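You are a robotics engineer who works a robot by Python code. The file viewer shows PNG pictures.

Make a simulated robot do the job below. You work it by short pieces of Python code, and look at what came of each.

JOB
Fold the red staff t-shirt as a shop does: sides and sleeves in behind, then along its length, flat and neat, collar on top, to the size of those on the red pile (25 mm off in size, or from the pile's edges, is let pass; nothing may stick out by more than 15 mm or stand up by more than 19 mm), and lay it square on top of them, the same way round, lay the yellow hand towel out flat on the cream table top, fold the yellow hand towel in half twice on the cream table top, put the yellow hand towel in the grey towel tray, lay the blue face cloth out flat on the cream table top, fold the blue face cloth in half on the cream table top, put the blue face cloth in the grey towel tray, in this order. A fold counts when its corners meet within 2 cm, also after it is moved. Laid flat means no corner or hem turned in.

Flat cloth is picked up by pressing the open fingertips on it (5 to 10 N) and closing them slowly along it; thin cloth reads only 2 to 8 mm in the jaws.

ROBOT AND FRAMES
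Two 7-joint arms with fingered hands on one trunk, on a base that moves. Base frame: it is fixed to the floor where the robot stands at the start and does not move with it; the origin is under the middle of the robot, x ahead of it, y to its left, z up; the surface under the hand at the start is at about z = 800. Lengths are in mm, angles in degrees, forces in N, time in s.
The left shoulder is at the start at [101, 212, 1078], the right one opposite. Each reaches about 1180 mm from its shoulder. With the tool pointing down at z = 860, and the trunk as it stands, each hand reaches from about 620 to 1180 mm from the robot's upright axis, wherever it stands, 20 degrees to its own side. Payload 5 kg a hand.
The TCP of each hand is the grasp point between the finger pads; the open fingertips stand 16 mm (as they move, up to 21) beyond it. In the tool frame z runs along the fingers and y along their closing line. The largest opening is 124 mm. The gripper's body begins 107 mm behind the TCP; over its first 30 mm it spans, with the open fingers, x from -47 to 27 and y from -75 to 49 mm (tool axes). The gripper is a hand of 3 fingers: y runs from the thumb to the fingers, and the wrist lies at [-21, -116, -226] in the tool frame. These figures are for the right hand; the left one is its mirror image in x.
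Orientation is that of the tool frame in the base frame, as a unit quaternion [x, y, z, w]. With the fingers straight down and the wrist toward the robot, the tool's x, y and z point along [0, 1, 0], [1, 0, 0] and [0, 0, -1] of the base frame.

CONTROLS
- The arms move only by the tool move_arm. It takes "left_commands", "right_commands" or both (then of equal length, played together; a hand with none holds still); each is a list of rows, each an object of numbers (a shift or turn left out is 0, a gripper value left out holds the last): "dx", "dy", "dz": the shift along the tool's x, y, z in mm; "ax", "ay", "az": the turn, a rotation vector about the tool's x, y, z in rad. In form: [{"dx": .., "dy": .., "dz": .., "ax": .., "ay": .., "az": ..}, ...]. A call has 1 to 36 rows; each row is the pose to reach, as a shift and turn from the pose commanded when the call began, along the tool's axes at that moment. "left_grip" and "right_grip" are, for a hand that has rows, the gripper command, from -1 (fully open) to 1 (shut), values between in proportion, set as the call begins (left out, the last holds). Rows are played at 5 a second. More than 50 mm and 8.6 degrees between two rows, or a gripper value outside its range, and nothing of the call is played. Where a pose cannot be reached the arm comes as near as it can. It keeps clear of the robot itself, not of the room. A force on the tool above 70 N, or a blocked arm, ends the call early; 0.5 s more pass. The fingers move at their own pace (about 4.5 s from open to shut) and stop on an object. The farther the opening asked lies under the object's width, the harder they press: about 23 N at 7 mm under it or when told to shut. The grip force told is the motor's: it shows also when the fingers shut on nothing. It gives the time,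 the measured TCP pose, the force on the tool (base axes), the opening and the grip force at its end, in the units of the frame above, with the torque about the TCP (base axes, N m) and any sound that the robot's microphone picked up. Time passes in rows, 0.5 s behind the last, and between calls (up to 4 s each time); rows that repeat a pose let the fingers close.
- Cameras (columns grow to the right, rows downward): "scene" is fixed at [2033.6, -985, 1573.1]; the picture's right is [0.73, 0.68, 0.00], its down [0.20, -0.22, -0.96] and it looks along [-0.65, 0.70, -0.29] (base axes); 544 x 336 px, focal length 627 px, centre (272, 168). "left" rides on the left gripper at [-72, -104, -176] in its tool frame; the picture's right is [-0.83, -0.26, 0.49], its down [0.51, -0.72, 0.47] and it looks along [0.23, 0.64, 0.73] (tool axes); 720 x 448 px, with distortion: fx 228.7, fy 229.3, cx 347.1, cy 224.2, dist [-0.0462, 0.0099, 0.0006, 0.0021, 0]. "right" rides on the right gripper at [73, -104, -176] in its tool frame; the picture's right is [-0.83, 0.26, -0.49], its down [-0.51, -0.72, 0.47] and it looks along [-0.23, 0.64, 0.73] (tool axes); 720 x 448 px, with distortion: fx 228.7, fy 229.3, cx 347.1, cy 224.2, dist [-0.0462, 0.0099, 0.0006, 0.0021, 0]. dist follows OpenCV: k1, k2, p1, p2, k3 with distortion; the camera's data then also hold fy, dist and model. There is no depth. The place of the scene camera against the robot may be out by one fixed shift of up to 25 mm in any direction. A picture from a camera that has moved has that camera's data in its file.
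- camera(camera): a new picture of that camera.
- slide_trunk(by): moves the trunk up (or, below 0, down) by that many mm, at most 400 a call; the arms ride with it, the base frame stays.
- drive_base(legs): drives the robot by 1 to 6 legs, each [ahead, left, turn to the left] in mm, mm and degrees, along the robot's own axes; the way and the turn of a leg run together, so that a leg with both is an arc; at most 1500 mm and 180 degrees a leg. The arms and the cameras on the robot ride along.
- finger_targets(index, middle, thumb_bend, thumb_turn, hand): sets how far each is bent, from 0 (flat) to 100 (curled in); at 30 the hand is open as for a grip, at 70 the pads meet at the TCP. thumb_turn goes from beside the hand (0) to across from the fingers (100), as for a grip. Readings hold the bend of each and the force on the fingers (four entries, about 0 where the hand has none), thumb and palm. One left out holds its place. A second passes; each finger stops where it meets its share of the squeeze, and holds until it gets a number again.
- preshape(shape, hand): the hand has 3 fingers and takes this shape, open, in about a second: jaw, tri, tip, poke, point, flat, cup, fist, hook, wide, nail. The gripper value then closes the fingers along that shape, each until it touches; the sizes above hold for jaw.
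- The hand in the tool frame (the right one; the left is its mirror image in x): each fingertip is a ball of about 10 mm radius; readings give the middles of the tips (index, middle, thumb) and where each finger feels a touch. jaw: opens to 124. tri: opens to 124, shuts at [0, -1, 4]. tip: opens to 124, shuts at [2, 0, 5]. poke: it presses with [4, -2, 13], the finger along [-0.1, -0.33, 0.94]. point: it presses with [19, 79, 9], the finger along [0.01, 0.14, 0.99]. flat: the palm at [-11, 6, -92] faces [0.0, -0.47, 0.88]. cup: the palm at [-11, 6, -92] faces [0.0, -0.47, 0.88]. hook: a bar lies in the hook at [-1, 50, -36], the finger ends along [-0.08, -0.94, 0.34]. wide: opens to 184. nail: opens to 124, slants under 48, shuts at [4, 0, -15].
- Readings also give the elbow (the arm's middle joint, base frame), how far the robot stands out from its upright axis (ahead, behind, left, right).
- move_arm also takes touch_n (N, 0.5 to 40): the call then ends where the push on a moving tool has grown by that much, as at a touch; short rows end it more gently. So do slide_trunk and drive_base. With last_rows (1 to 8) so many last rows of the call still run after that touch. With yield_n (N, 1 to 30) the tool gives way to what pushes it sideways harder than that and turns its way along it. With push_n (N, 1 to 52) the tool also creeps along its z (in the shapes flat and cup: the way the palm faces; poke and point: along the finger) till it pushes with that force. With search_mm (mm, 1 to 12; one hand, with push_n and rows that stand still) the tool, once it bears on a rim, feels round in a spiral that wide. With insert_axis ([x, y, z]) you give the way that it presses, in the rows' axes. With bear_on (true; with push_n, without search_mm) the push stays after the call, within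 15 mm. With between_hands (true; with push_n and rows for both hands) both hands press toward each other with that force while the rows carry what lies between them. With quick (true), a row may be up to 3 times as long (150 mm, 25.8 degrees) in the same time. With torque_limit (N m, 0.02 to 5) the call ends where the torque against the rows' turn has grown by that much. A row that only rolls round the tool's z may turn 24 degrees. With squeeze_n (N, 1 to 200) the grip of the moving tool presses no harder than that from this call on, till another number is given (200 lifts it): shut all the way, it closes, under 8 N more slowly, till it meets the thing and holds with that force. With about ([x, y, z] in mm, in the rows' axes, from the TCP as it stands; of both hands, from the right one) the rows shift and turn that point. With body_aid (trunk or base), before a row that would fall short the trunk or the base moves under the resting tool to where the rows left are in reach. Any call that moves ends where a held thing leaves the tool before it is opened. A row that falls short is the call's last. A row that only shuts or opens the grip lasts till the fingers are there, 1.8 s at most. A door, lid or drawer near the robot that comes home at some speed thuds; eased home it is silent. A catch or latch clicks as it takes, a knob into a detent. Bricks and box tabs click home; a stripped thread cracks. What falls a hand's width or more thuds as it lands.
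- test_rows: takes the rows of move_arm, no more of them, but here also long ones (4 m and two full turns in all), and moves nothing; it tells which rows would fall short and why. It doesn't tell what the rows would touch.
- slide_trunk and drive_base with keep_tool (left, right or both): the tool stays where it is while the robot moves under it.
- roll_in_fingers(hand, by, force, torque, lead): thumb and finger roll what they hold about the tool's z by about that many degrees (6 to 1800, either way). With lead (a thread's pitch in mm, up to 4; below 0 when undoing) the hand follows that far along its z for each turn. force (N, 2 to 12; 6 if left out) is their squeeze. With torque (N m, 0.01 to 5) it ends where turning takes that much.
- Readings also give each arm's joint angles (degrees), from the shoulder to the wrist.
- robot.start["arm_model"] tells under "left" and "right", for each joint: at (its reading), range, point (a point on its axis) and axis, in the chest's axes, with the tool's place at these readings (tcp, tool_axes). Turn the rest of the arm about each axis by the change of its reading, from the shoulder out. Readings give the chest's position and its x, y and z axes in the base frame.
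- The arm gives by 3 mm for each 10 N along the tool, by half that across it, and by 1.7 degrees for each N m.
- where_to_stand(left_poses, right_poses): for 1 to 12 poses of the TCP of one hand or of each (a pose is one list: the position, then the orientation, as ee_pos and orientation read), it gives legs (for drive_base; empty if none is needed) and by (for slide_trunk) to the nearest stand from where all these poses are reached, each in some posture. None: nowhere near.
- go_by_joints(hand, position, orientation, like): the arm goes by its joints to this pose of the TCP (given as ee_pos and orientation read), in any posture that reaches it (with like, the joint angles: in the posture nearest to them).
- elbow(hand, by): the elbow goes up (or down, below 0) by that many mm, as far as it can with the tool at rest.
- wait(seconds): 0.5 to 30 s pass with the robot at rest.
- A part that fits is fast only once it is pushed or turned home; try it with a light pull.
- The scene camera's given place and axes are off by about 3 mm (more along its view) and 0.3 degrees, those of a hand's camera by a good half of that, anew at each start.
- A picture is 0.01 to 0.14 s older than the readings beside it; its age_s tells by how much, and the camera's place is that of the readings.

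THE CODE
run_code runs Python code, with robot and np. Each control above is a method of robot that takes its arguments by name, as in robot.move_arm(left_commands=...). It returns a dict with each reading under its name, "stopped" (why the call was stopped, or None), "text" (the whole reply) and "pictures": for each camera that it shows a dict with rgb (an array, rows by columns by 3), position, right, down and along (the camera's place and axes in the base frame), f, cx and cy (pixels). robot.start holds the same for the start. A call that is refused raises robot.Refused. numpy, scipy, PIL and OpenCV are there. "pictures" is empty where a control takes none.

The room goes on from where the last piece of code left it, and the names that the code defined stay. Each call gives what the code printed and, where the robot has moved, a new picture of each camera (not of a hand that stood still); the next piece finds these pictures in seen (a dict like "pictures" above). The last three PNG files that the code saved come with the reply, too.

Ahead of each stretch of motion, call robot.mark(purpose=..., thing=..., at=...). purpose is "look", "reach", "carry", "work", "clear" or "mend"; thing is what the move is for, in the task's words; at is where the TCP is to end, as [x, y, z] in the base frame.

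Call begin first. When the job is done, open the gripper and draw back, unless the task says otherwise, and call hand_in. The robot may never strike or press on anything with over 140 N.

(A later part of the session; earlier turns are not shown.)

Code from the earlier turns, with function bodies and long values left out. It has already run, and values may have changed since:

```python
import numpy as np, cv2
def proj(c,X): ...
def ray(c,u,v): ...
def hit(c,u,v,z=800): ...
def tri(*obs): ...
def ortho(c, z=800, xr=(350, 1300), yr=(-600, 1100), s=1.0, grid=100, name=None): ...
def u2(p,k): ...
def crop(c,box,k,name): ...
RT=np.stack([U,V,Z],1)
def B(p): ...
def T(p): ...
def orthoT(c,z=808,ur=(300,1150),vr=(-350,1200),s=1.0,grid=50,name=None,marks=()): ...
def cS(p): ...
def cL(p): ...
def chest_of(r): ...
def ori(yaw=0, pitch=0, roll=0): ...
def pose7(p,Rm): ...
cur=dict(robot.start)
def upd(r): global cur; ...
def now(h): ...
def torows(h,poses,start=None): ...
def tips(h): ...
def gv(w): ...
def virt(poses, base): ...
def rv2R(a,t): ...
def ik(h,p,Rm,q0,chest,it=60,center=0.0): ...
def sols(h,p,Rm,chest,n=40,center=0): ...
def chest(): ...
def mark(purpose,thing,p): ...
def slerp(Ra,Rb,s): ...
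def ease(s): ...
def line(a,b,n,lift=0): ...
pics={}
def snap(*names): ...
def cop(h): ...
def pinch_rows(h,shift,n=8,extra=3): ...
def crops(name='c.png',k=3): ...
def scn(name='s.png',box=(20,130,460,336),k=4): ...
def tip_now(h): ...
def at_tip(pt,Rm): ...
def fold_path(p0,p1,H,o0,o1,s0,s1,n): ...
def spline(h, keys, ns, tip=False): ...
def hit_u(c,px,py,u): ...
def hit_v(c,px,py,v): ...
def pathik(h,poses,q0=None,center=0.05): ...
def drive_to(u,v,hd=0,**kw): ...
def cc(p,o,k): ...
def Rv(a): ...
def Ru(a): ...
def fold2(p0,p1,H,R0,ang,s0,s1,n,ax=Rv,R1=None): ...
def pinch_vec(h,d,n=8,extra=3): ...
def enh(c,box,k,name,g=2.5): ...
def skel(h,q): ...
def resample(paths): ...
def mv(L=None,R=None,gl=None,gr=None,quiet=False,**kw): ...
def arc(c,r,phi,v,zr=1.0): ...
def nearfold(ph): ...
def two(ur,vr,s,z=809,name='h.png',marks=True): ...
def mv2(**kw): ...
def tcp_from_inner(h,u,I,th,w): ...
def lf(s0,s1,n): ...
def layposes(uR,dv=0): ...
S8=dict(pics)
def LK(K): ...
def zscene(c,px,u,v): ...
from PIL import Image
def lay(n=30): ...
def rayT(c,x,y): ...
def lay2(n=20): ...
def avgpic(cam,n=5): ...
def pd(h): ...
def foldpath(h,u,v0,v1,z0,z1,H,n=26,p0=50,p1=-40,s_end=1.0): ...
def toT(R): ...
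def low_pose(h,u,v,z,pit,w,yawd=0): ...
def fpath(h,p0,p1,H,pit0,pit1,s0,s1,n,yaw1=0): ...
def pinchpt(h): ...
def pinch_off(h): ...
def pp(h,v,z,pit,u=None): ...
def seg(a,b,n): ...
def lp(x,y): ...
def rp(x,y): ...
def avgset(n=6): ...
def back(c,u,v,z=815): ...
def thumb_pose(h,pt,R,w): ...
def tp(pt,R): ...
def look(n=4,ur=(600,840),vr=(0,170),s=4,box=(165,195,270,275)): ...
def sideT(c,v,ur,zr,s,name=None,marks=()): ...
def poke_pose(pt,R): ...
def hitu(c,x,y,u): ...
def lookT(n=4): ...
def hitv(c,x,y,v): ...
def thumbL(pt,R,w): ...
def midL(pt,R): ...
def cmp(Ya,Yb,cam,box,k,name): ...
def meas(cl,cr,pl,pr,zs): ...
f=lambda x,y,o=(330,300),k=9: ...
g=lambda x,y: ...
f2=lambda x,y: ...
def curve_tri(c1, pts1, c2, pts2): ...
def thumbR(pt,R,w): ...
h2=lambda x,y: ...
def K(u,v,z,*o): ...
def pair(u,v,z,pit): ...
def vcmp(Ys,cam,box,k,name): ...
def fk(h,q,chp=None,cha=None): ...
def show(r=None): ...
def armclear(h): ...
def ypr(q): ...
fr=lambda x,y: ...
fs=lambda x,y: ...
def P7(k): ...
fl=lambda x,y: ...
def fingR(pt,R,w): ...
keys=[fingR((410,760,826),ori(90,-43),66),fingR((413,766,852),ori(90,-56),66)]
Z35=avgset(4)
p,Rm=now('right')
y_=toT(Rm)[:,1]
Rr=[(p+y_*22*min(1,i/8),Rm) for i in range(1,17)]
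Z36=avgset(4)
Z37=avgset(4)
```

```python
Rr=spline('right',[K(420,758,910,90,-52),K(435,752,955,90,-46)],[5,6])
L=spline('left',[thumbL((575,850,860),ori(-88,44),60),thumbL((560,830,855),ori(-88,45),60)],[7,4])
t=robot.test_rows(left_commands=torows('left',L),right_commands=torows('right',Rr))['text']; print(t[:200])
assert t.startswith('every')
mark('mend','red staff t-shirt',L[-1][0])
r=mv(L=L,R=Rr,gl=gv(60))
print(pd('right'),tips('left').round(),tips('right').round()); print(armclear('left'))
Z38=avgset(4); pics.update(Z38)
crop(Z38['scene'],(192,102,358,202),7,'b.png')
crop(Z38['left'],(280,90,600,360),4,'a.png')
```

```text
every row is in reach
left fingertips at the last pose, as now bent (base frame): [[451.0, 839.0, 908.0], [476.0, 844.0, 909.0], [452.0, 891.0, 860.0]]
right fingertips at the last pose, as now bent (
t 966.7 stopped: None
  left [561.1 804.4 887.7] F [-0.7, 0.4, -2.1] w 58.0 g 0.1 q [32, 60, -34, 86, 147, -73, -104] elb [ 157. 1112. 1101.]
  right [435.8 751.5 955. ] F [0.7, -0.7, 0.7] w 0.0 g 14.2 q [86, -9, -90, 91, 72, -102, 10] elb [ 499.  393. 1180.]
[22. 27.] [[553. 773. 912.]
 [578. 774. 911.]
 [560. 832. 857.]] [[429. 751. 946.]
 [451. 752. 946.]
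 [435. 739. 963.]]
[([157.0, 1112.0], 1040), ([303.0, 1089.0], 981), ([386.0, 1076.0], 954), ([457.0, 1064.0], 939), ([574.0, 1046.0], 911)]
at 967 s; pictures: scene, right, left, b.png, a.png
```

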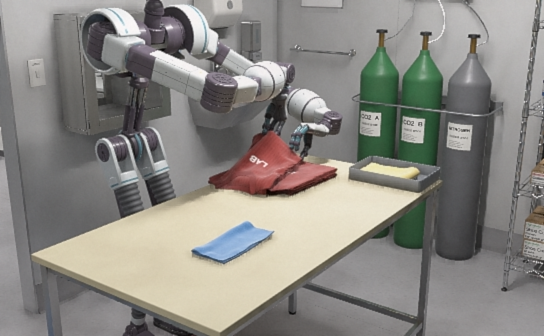

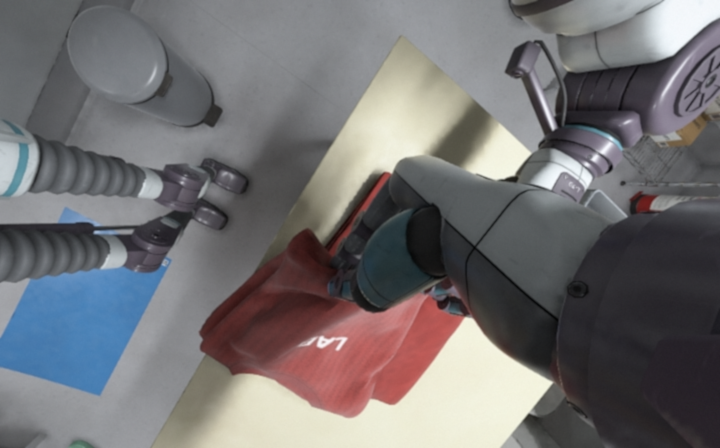

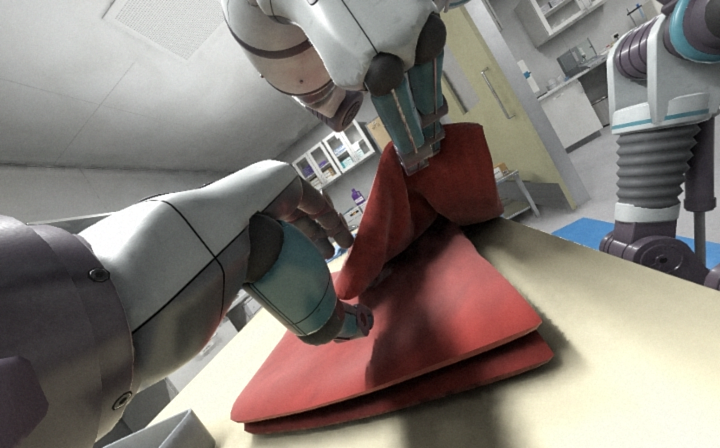

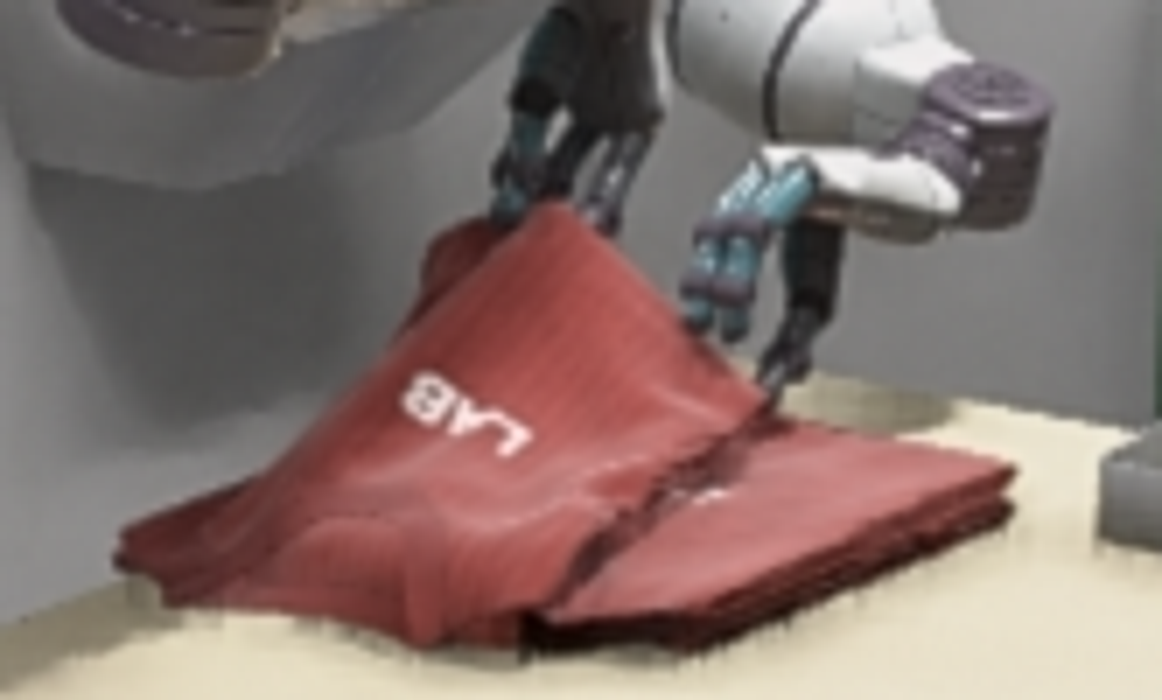

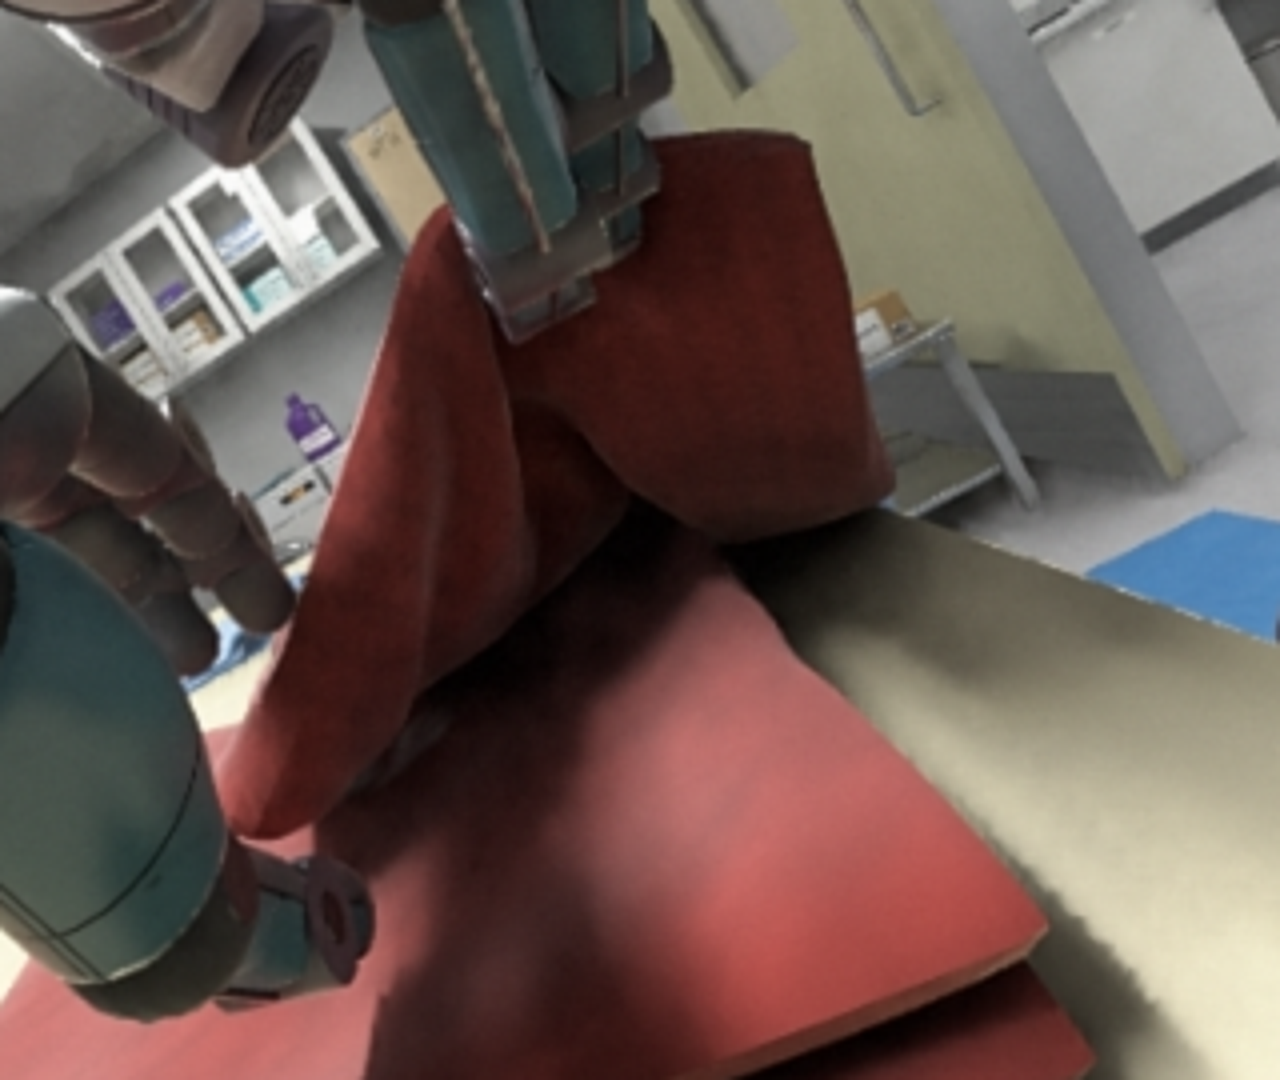

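```python
cl,cs,cr=Z38['left'],Z38['scene'],Z38['right']
fl=lambda x,y:f(x,y,(280,90),4); fs=lambda x,y:f(x,y,(192,102),7)
print(T(cl['position']))
curve_tri(cl,[fl(*p_) for p_ in [(440,215),(400,300),(365,420),(325,530),(290,630),(250,720),(222,790)]],cs,np.array([fs(*p_) for p_ in [(530,205),(555,200),(610,245),(660,300),(710,350),(770,400),(775,412)]]))
for p_ in [(255,838),(310,822),(400,740),(420,695),(520,605)]:
    print(p_,T(hit(cl,*fl(*p_),840)).round(0),[np.round(hitv(cl,*fl(*p_),v_)).tolist() for v_ in (760,780)])
orthoT(cr,865,(480,680),(680,880),4,grid=10,name='h.png',marks=tips('left'))
```

```text
[ 481.44777092 1000.14503642  939.9       ]
[467. 754. 971.] 0.1; [486. 757. 958.] 0.2; [509. 763. 937.] 0.2; [533. 765. 918.] 0.0; [555. 768. 900.] 0.2; [577. 773. 884.] 0.1; [595. 773. 871.] 0.0; 
(255, 838) [614. 735. 840.] [[601.0, 760.0, 849.0], [591.0, 780.0, 857.0]]
(310, 822) [591. 743. 840.] [[584.0, 760.0, 846.0], [575.0, 780.0, 854.0]]
(400, 740) [561. 714. 840.] [[548.0, 760.0, 856.0], [542.0, 780.0, 863.0]]
(420, 695) [554. 681. 840.] [[536.0, 760.0, 865.0], [532.0, 780.0, 871.0]]
(520, 605) [510. 637. 840.] [[500.0, 760.0, 874.0], [499.0, 780.0, 879.0]]
at 967 s; pictures: h.png
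```

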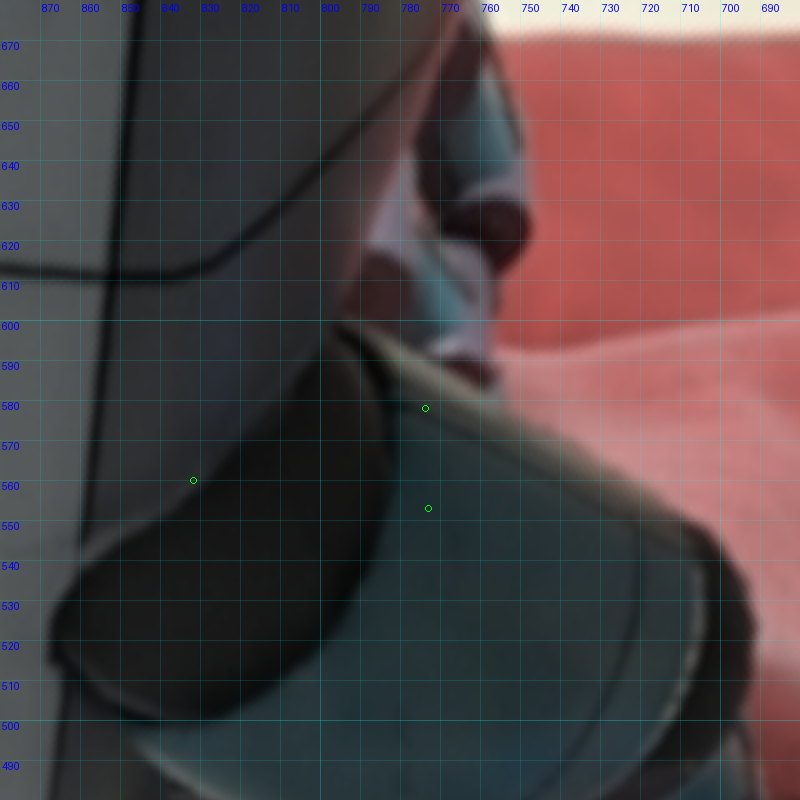

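```python
def frameT(yv,zv):
    z_=np.array(zv,float); z_/=np.linalg.norm(z_); y_=np.array(yv,float); y_-=z_*(y_@z_); y_/=np.linalg.norm(y_)
    return RT@np.c_[np.cross(y_,z_),y_,z_]
RG=frameT((0.54,-0.53,0.65),(-0.2,-0.84,-0.5)); yT,zT=toT(RG)[:,1],toT(RG)[:,2]; print(toT(RG).round(2))
G=np.array([551,756,872.])
pG=G+8*yT-4.5*zT
L=spline('left',[(pG-48*zT+[0,4,4],RG)],[8]); L+=seg(L[-1],pG,7)
t=robot.test_rows(left_commands=torows('left',L))['text']; print(t[:400])
assert t.startswith('every')
mark('mend','red staff t-shirt',L[-1][0])
r=mv(L=L[:8],gl=gv(52))
print(tips('left').round(),armclear('left'))
Z39=avgset(4); pics.update(Z39)
crop(Z39['scene'],(212,112,358,202),8,'b.png')
crop(Z39['left'],(260,130,540,380),4,'a.png')
```

```text
[[ 0.81  0.54 -0.2 ]
 [ 0.14 -0.52 -0.84]
 [-0.56  0.66 -0.5 ]]
every row is in reach
left fingertips at the last pose, as now bent (base frame): [[473.0, 795.0, 908.0], [493.0, 801.0, 894.0], [432.0, 835.0, 851.0]]
t 968.9 stopped: None
  left [566.1 799.6 907.4] F [-1.1, 0.9, -2.2] w 52.1 g 0.1 q [24, 51, -19, 83, 146, -74, -67] elb [ 136. 1072. 1037.]
  right [435.6 751.6 955. ] F [0.7, -0.5, 0.9] w 0.0 g 13.7 q [86, -9, -90, 91, 72, -103, 10] elb [ 499.  393. 1180.]
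[[577. 776. 933.]
 [598. 778. 920.]
 [545. 817. 881.]] [([137.0, 1072.0], 977), ([287.0, 1065.0], 927), ([373.0, 1062.0], 906), ([446.0, 1058.0], 895), ([566.0, 1053.0], 875)]
at 969 s; pictures: scene, left, b.png, a.png
```

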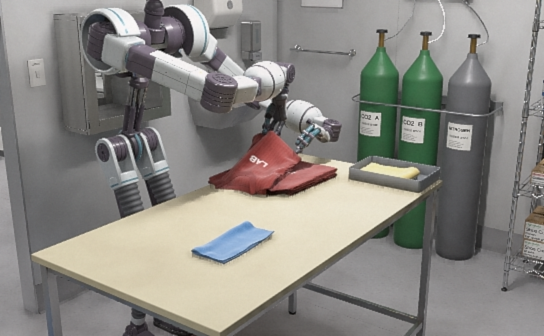

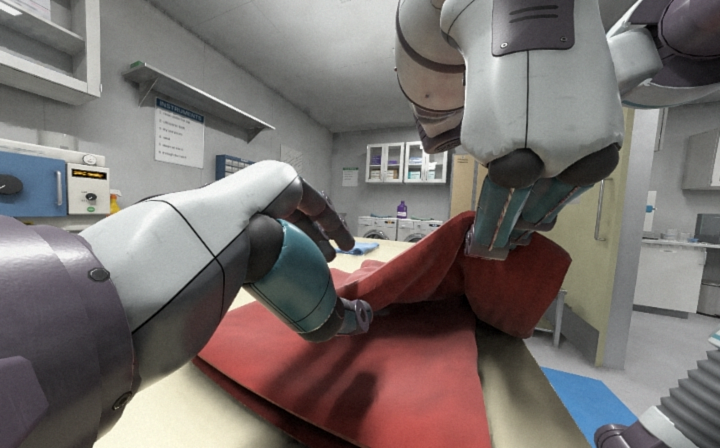

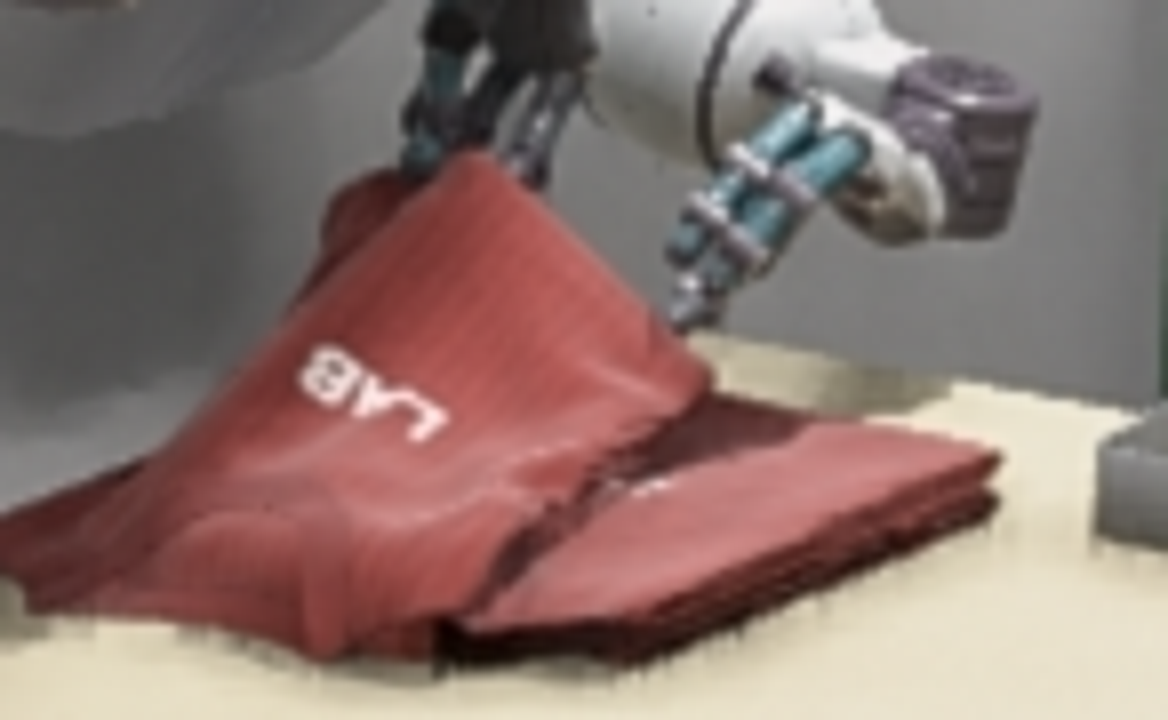

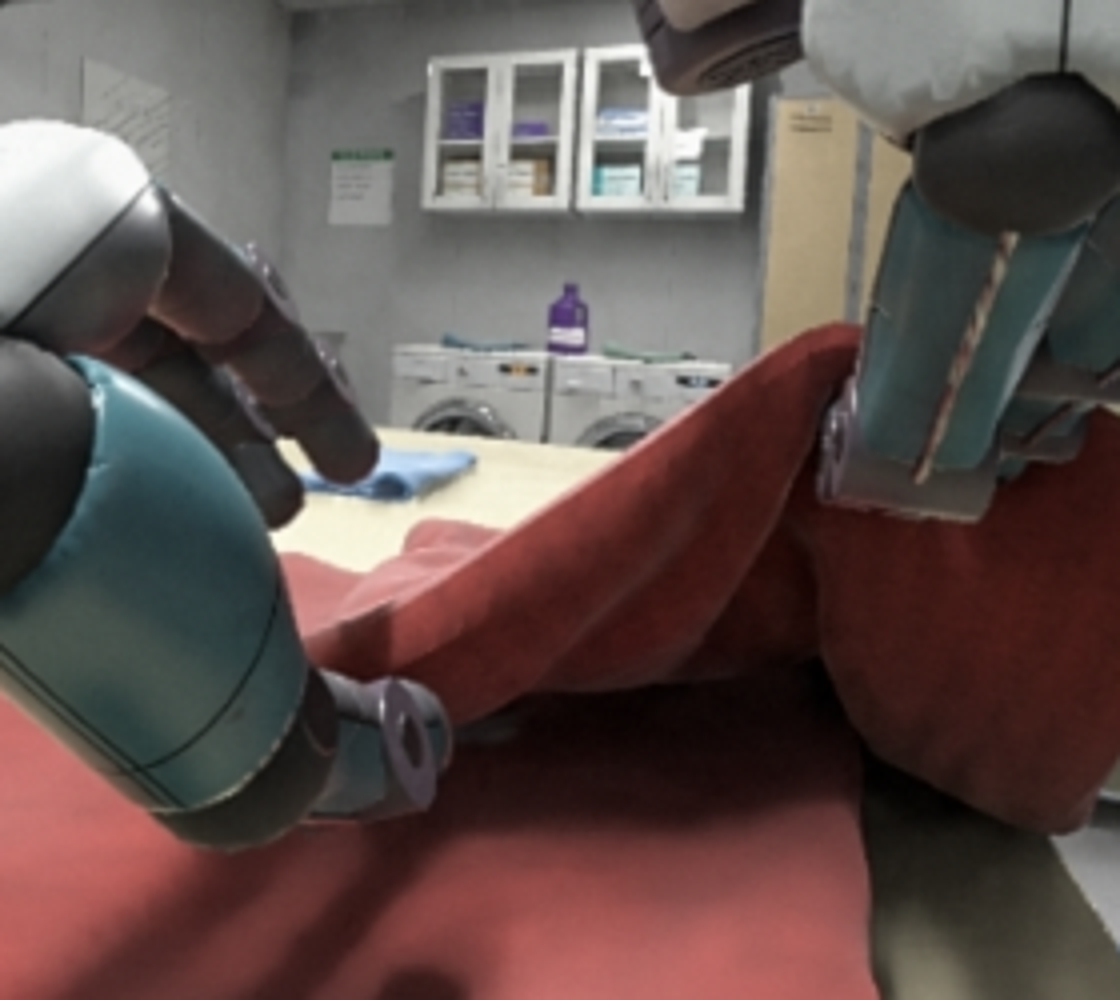

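```python
L=seg(now('left'),pG,7)
mark('mend','red staff t-shirt',L[-1][0])
r=mv(L=L,touch_n=3)
print(tips('left').round(),armclear('left'))
Z40=avgset(4); pics.update(Z40)
crop(Z40['scene'],(212,112,358,202),8,'b.png')
crop(Z40['left'],(260,130,540,380),4,'a.png')
orthoT(Z40['right'],875,(480,680),(680,880),4,grid=10,name='h.png',marks=tips('left'))
```

```text
t 971.4 stopped: None
  left [556.1 755.4 880.1] F [-0.8, 0.7, -2.4] w 52.1 g 0.1 q [23, 48, -20, 85, 143, -71, -68] elb [ 130. 1055. 1016.]
  right [435.7 751.4 954.9] F [0.9, -0.6, 0.6] w 0.0 g 14.3 q [86, -9, -90, 91, 72, -103, 10] elb [ 499.  393. 1180.]
[[567. 732. 906.]
 [588. 734. 893.]
 [535. 772. 854.]] [([131.0, 1055.0], 956), ([280.0, 1039.0], 904), ([365.0, 1029.0], 882), ([437.0, 1022.0], 870), ([557.0, 1009.0], 849)]
at 971 s; pictures: scene, left, b.png, a.png, h.png
```

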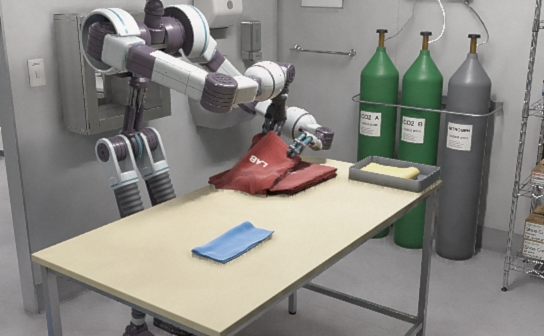

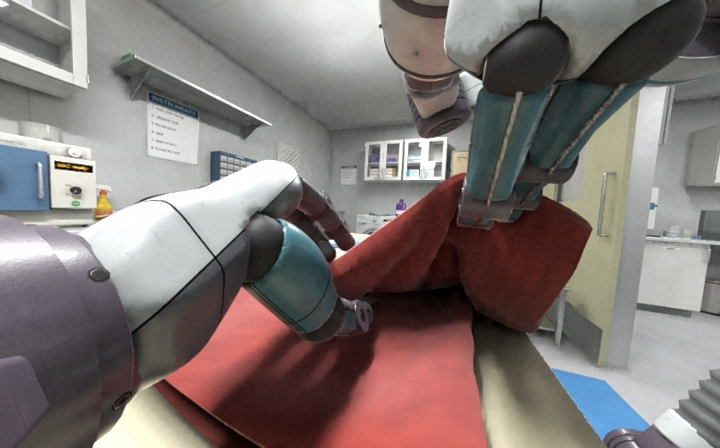

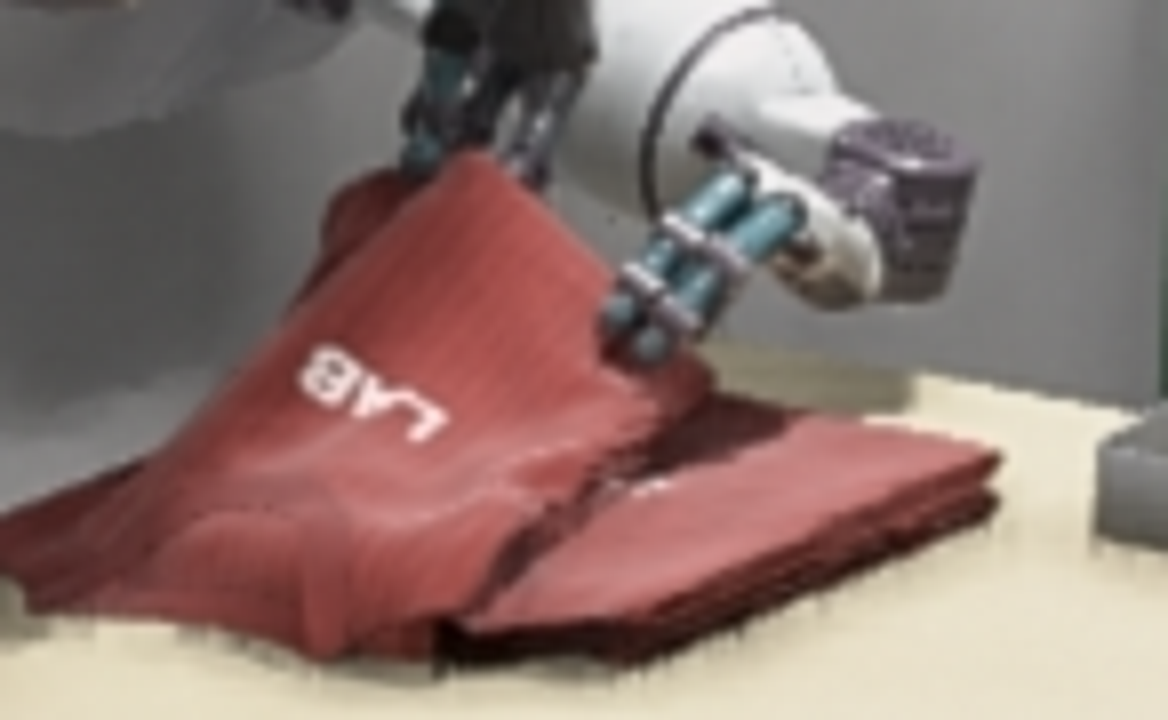

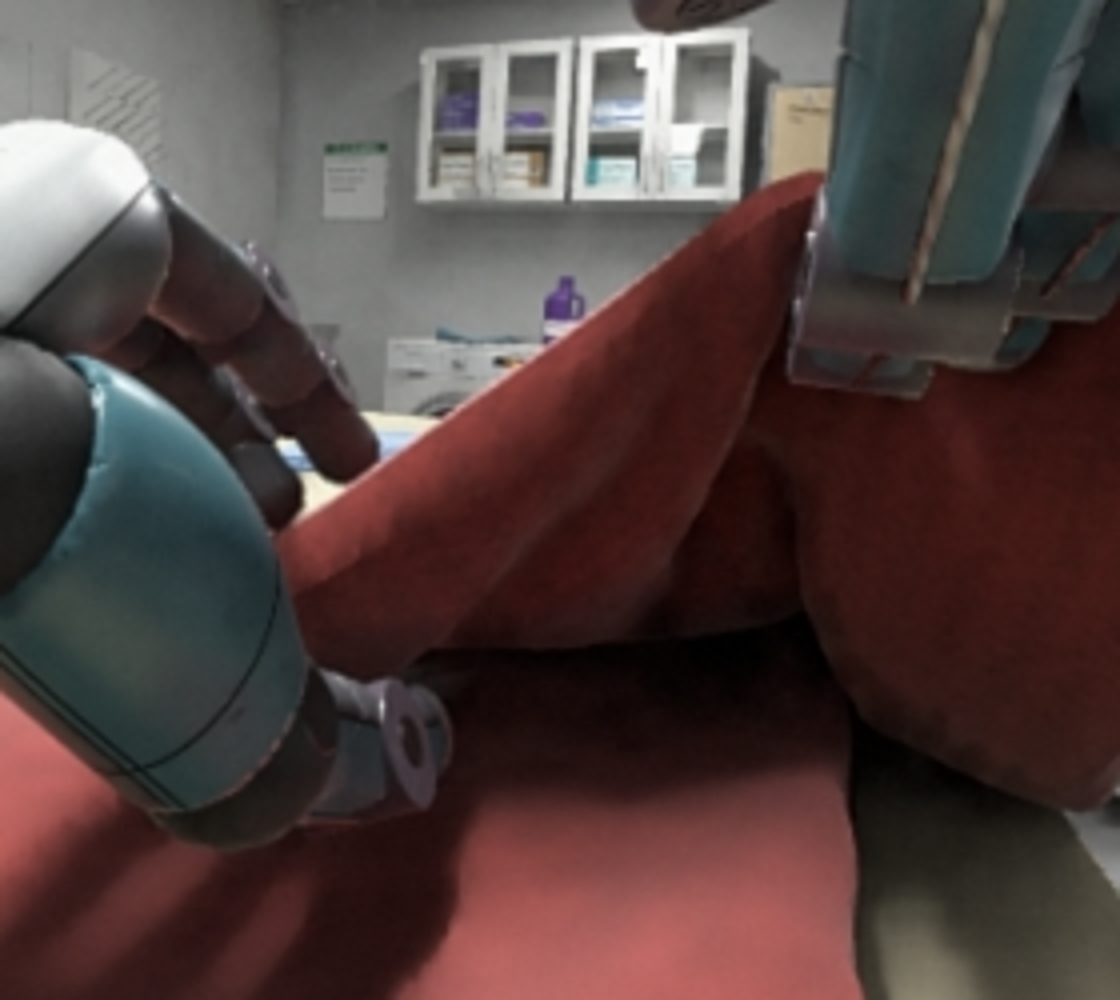

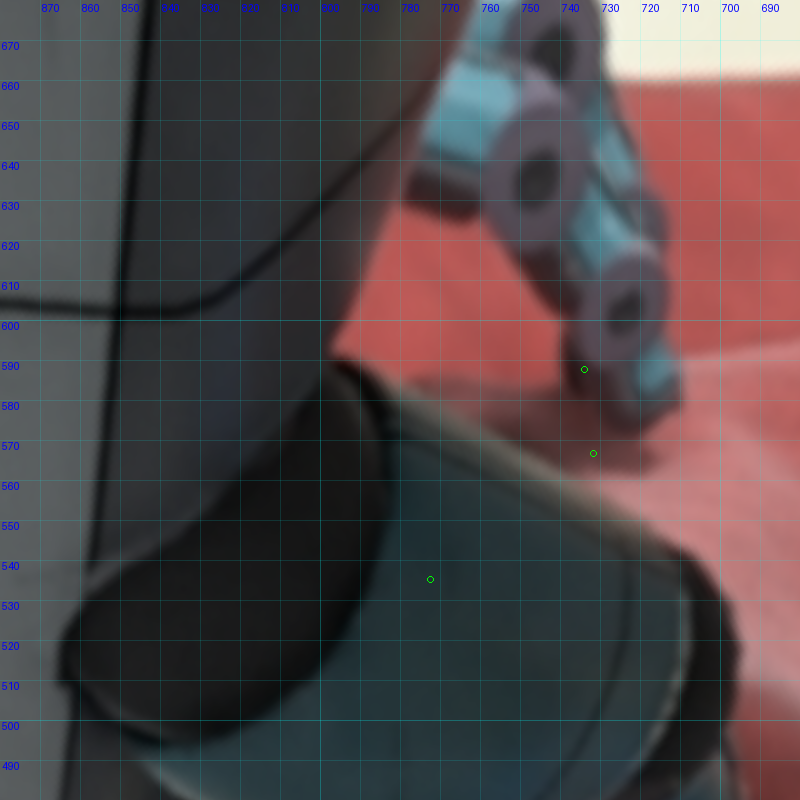

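```python
show(cur)
p,Rm=now('left')
L=[(p+np.array([2,-3,10.])*min(1,i/5),Rm) for i in range(1,15)]
mark('mend','red staff t-shirt',L[-1][0])
r=mv(L=L,gl=1)
print(tips('left').round(),pd('left'),pd('right'),armclear('left'))
Z41=avgset(4); pics.update(Z41)
crop(Z41['scene'],(212,112,358,202),8,'b.png')
crop(Z41['left'],(260,130,540,380),4,'a.png')
```

```text
t 971.4 stopped: None
  left [556.1 755.4 880.1] F [-0.8, 0.7, -2.4] w 52.1 g 0.1 q [23, 48, -20, 85, 143, -71, -68] elb [ 130. 1055. 1016.]
  right [435.7 751.4 954.9] F [0.9, -0.6, 0.6] w 0.0 g 14.3 q [86, -9, -90, 91, 72, -103, 10] elb [ 499.  393. 1180.]
t 974.4 stopped: None
  left [557.9 752.7 889.6] F [-0.7, 0.9, -2.3] w 0.0 g 13.8 q [23, 49, -20, 86, 143, -70, -67] elb [ 131. 1057. 1018.]
  right [435.6 751.5 954.9] F [0.7, -0.6, 0.6] w 0.0 g 14.0 q [86, -9, -90, 91, 72, -103, 10] elb [ 499.  393. 1180.]
[[552. 743. 896.]
 [574. 746. 883.]
 [548. 757. 876.]] [24.  28.8] [22. 27.] [([131.0, 1057.0], 958), ([281.0, 1039.0], 909), ([366.0, 1029.0], 888), ([439.0, 1020.0], 878), ([558.0, 1006.0], 858)]
at 975 s; pictures: scene, left, b.png, a.png
```

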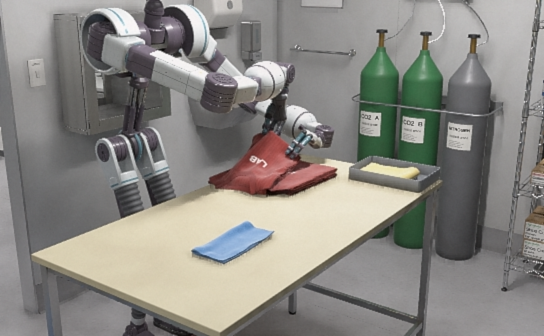

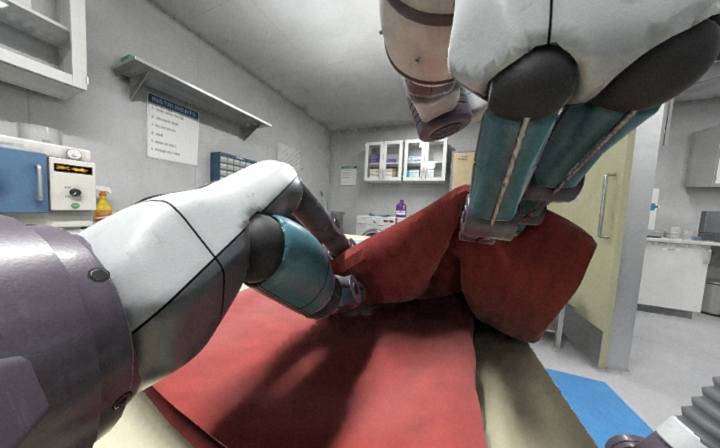

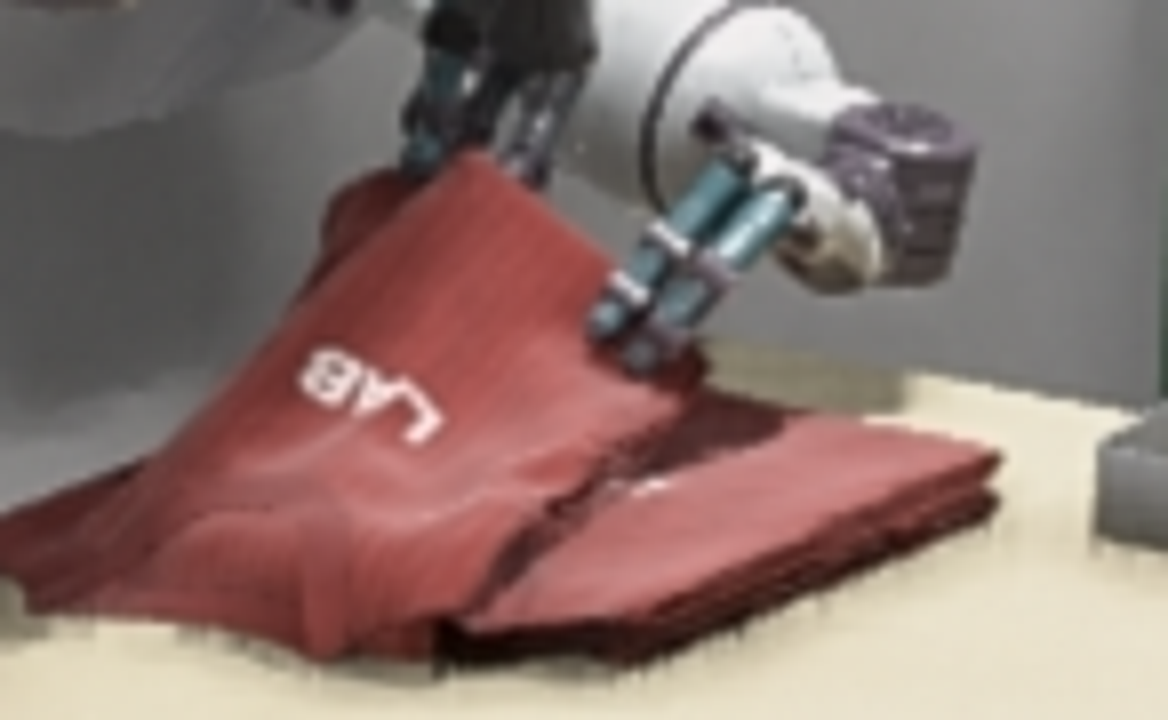

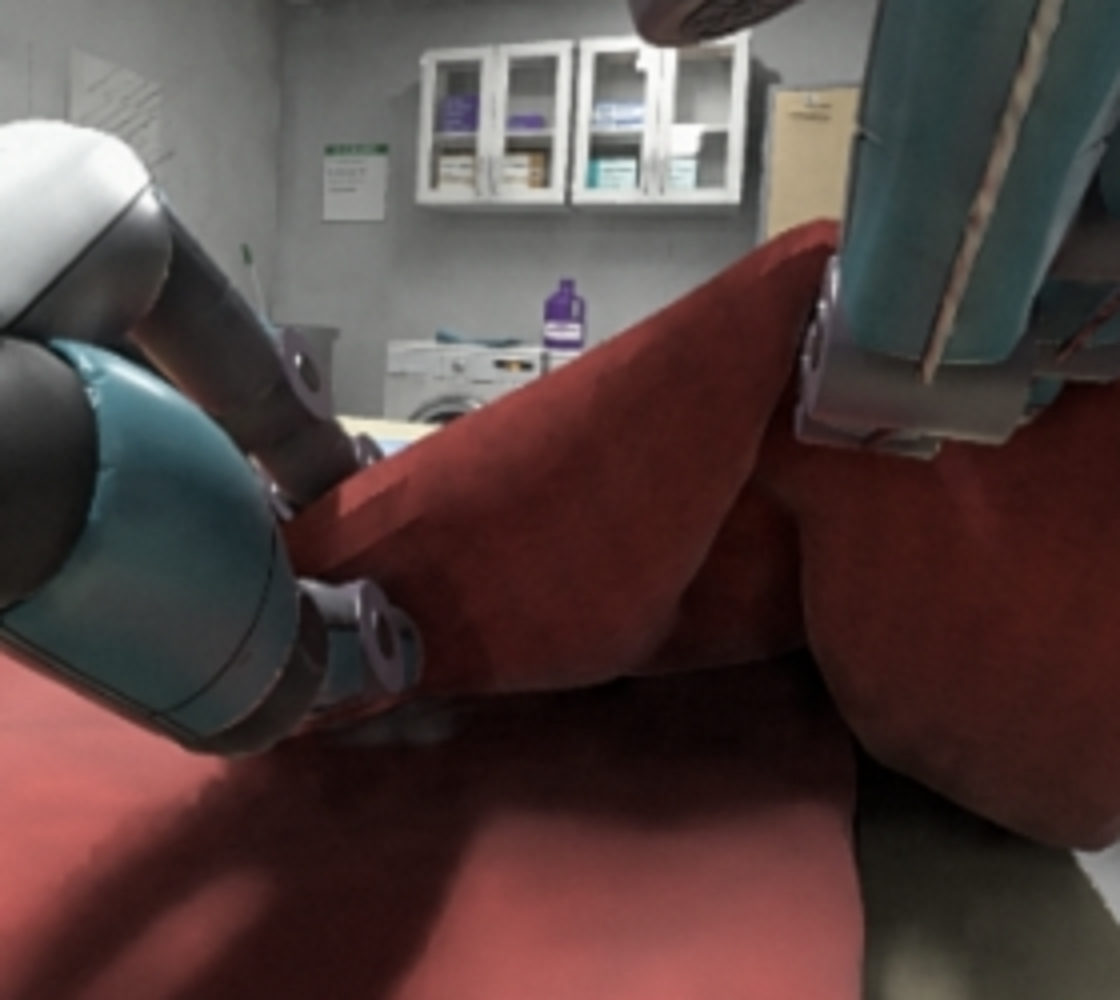

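```python
L=spline('left',[K(582,742,950,-90,42),K(600,655,1072,-90,18),K(632,520,1150,-90,4),K(655,450,1165,-90,0)],[7,9,8,5])
Rr=spline('right',[K(437,742,962,90,-42),K(454,655,1085,90,-18),K(486,520,1163,90,-4),K(509,450,1178,90,0)],[7,9,8,5])
print([round(np.linalg.norm(a[0]-b[0])) for a,b in zip(L,Rr)])
t=robot.test_rows(left_commands=torows('left',L),right_commands=torows('right',Rr))['text']; print(t[:400])
assert t.startswith('every')
mark('mend','red staff t-shirt',L[-1][0])
mv2(L=L[:7],R=Rr[:7]); print(pd('left'),pd('right'),armclear('left'))
assert min(pd('left')[0],pd('right')[0])>20
mv2(L=L[7:],R=Rr[7:]); print(pd('left'),pd('right'),armclear('left'))
Z42=avgset(5); pics.update(Z42)
crop(Z42['scene'],(192,60,358,202),7,'b.png')
```

```text
[139, 139, 139, 140, 142, 144, 145, 147, 148, 148, 148, 148, 147, 147, 147, 147, 147, 147, 147, 147, 147, 147, 147, 147, 147, 147, 147, 147, 147]
every row is in reach
left fingertips at the last pose, as now bent (base frame): [[584.0, 521.0, 1158.0], [611.0, 522.0, 1158.0], [592.0, 545.0, 1159.0]]
right fingertips at the last pose, as now bent (base frame): [[439.0, 514.0, 1171.0], [461.0, 518.0, 1171.0], [449.0, 494.0, 1173.0]]
t 976.4 stopped: None
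  left [582.5 741.3 949.3] F [-0.9, -0.4, -2.4] w 0.0 g 14.4 q [31, 51, -19, 94, 130, -76, -84] elb [ 171. 1069. 1044.]
  right [437.2 741.9 961.4] F [0.5, -0.4, 0.9] w 0.0 g 13.8 q [89, -6, -91, 96, 74, -97, 12] elb [ 512.  366. 1200.]
[24.  28.4] [22. 27.] [([172.0, 1069.0], 985), ([324.0, 1038.0], 971), ([410.0, 1019.0], 971), ([484.0, 1004.0], 977), ([606.0, 979.0], 986)]
t 981.2 stopped: None
  left [ 655.6  450.3 1165.3] F [0.1, 0.1, -1.3] w 0.0 g 14.0 q [82, 27, -51, 102, 88, -86, -23] elb [ 470.  897. 1179.]
  right [ 509.1  451.5 1179.5] F [0.0, 0.0, 0.2] w 0.0 g 14.2 q [83, 46, -53, 126, 98, -80, -14] elb [ 394.  -41. 1218.]
[24.  28.3] [20.7 26. ] [([470.0, 897.0], 1119), ([542.0, 782.0], 1181), ([583.0, 715.0], 1223), ([618.0, 659.0], 1266), ([676.0, 567.0], 1335)]
at 982 s; pictures: scene, right, left, b.png
```

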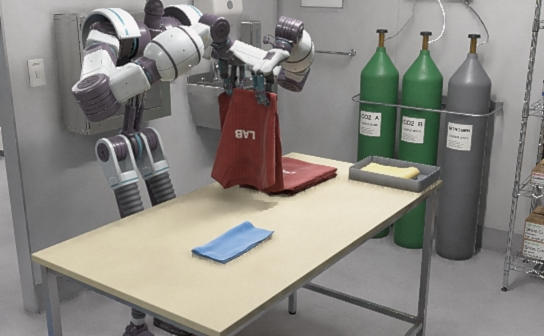

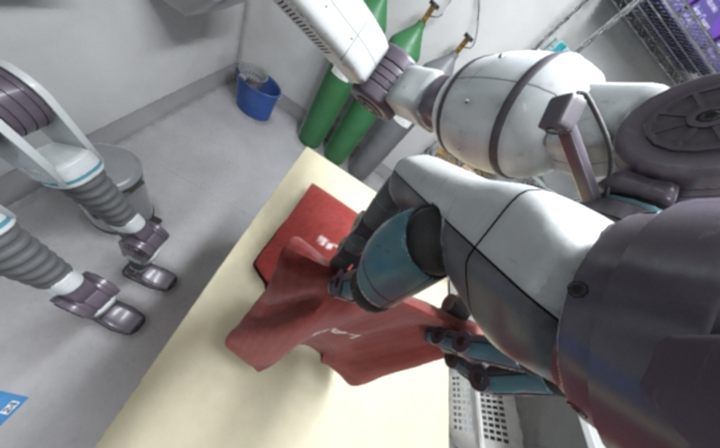

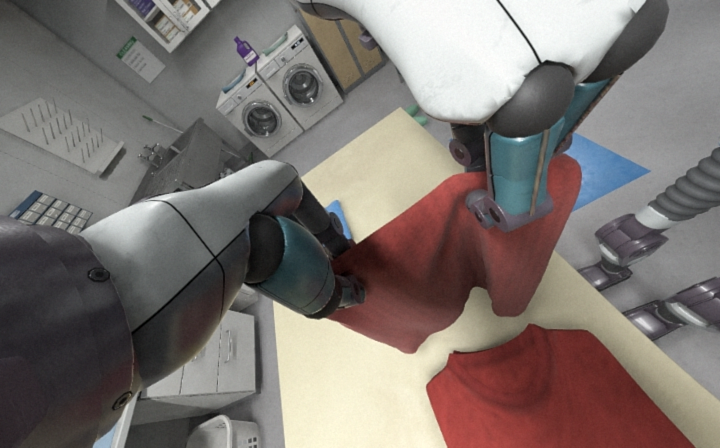

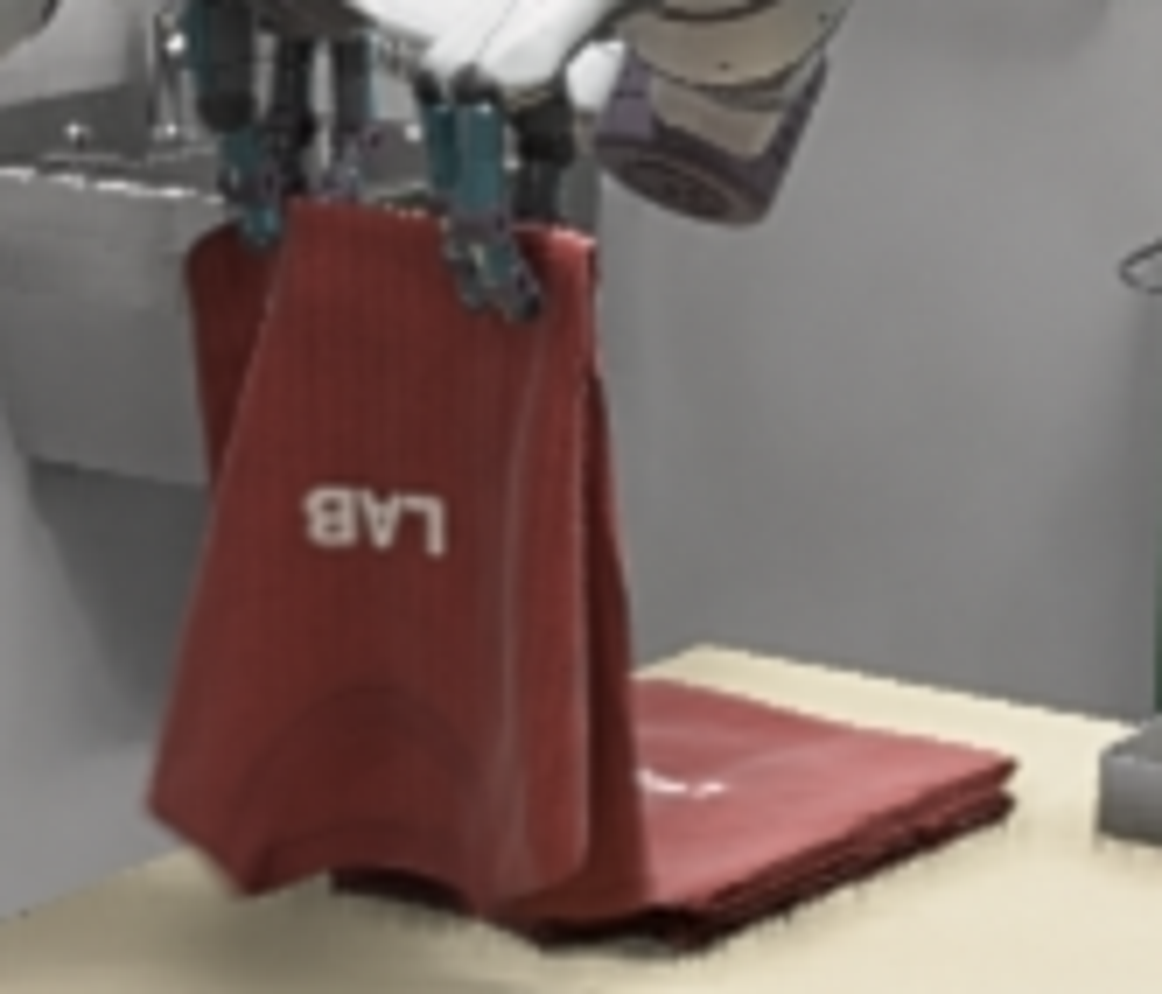

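```python
a=sideT(Z42['scene'],445,(380,760),(810,1220),2.0); b=sideT(S8['scene'],445,(380,760),(810,1220),2.0)
I=Image.new('RGB',(a.width*2,a.height)); I.paste(a,(0,0)); I.paste(b,(a.width,0)); I.save('b.png')
crop(Z42['left'],(300,140,660,448),4,'a.png')
crop(Z42['right'],(200,170,500,400),4,'c.png')
```

```text
at 982 s; pictures: b.png, a.png, c.png
```

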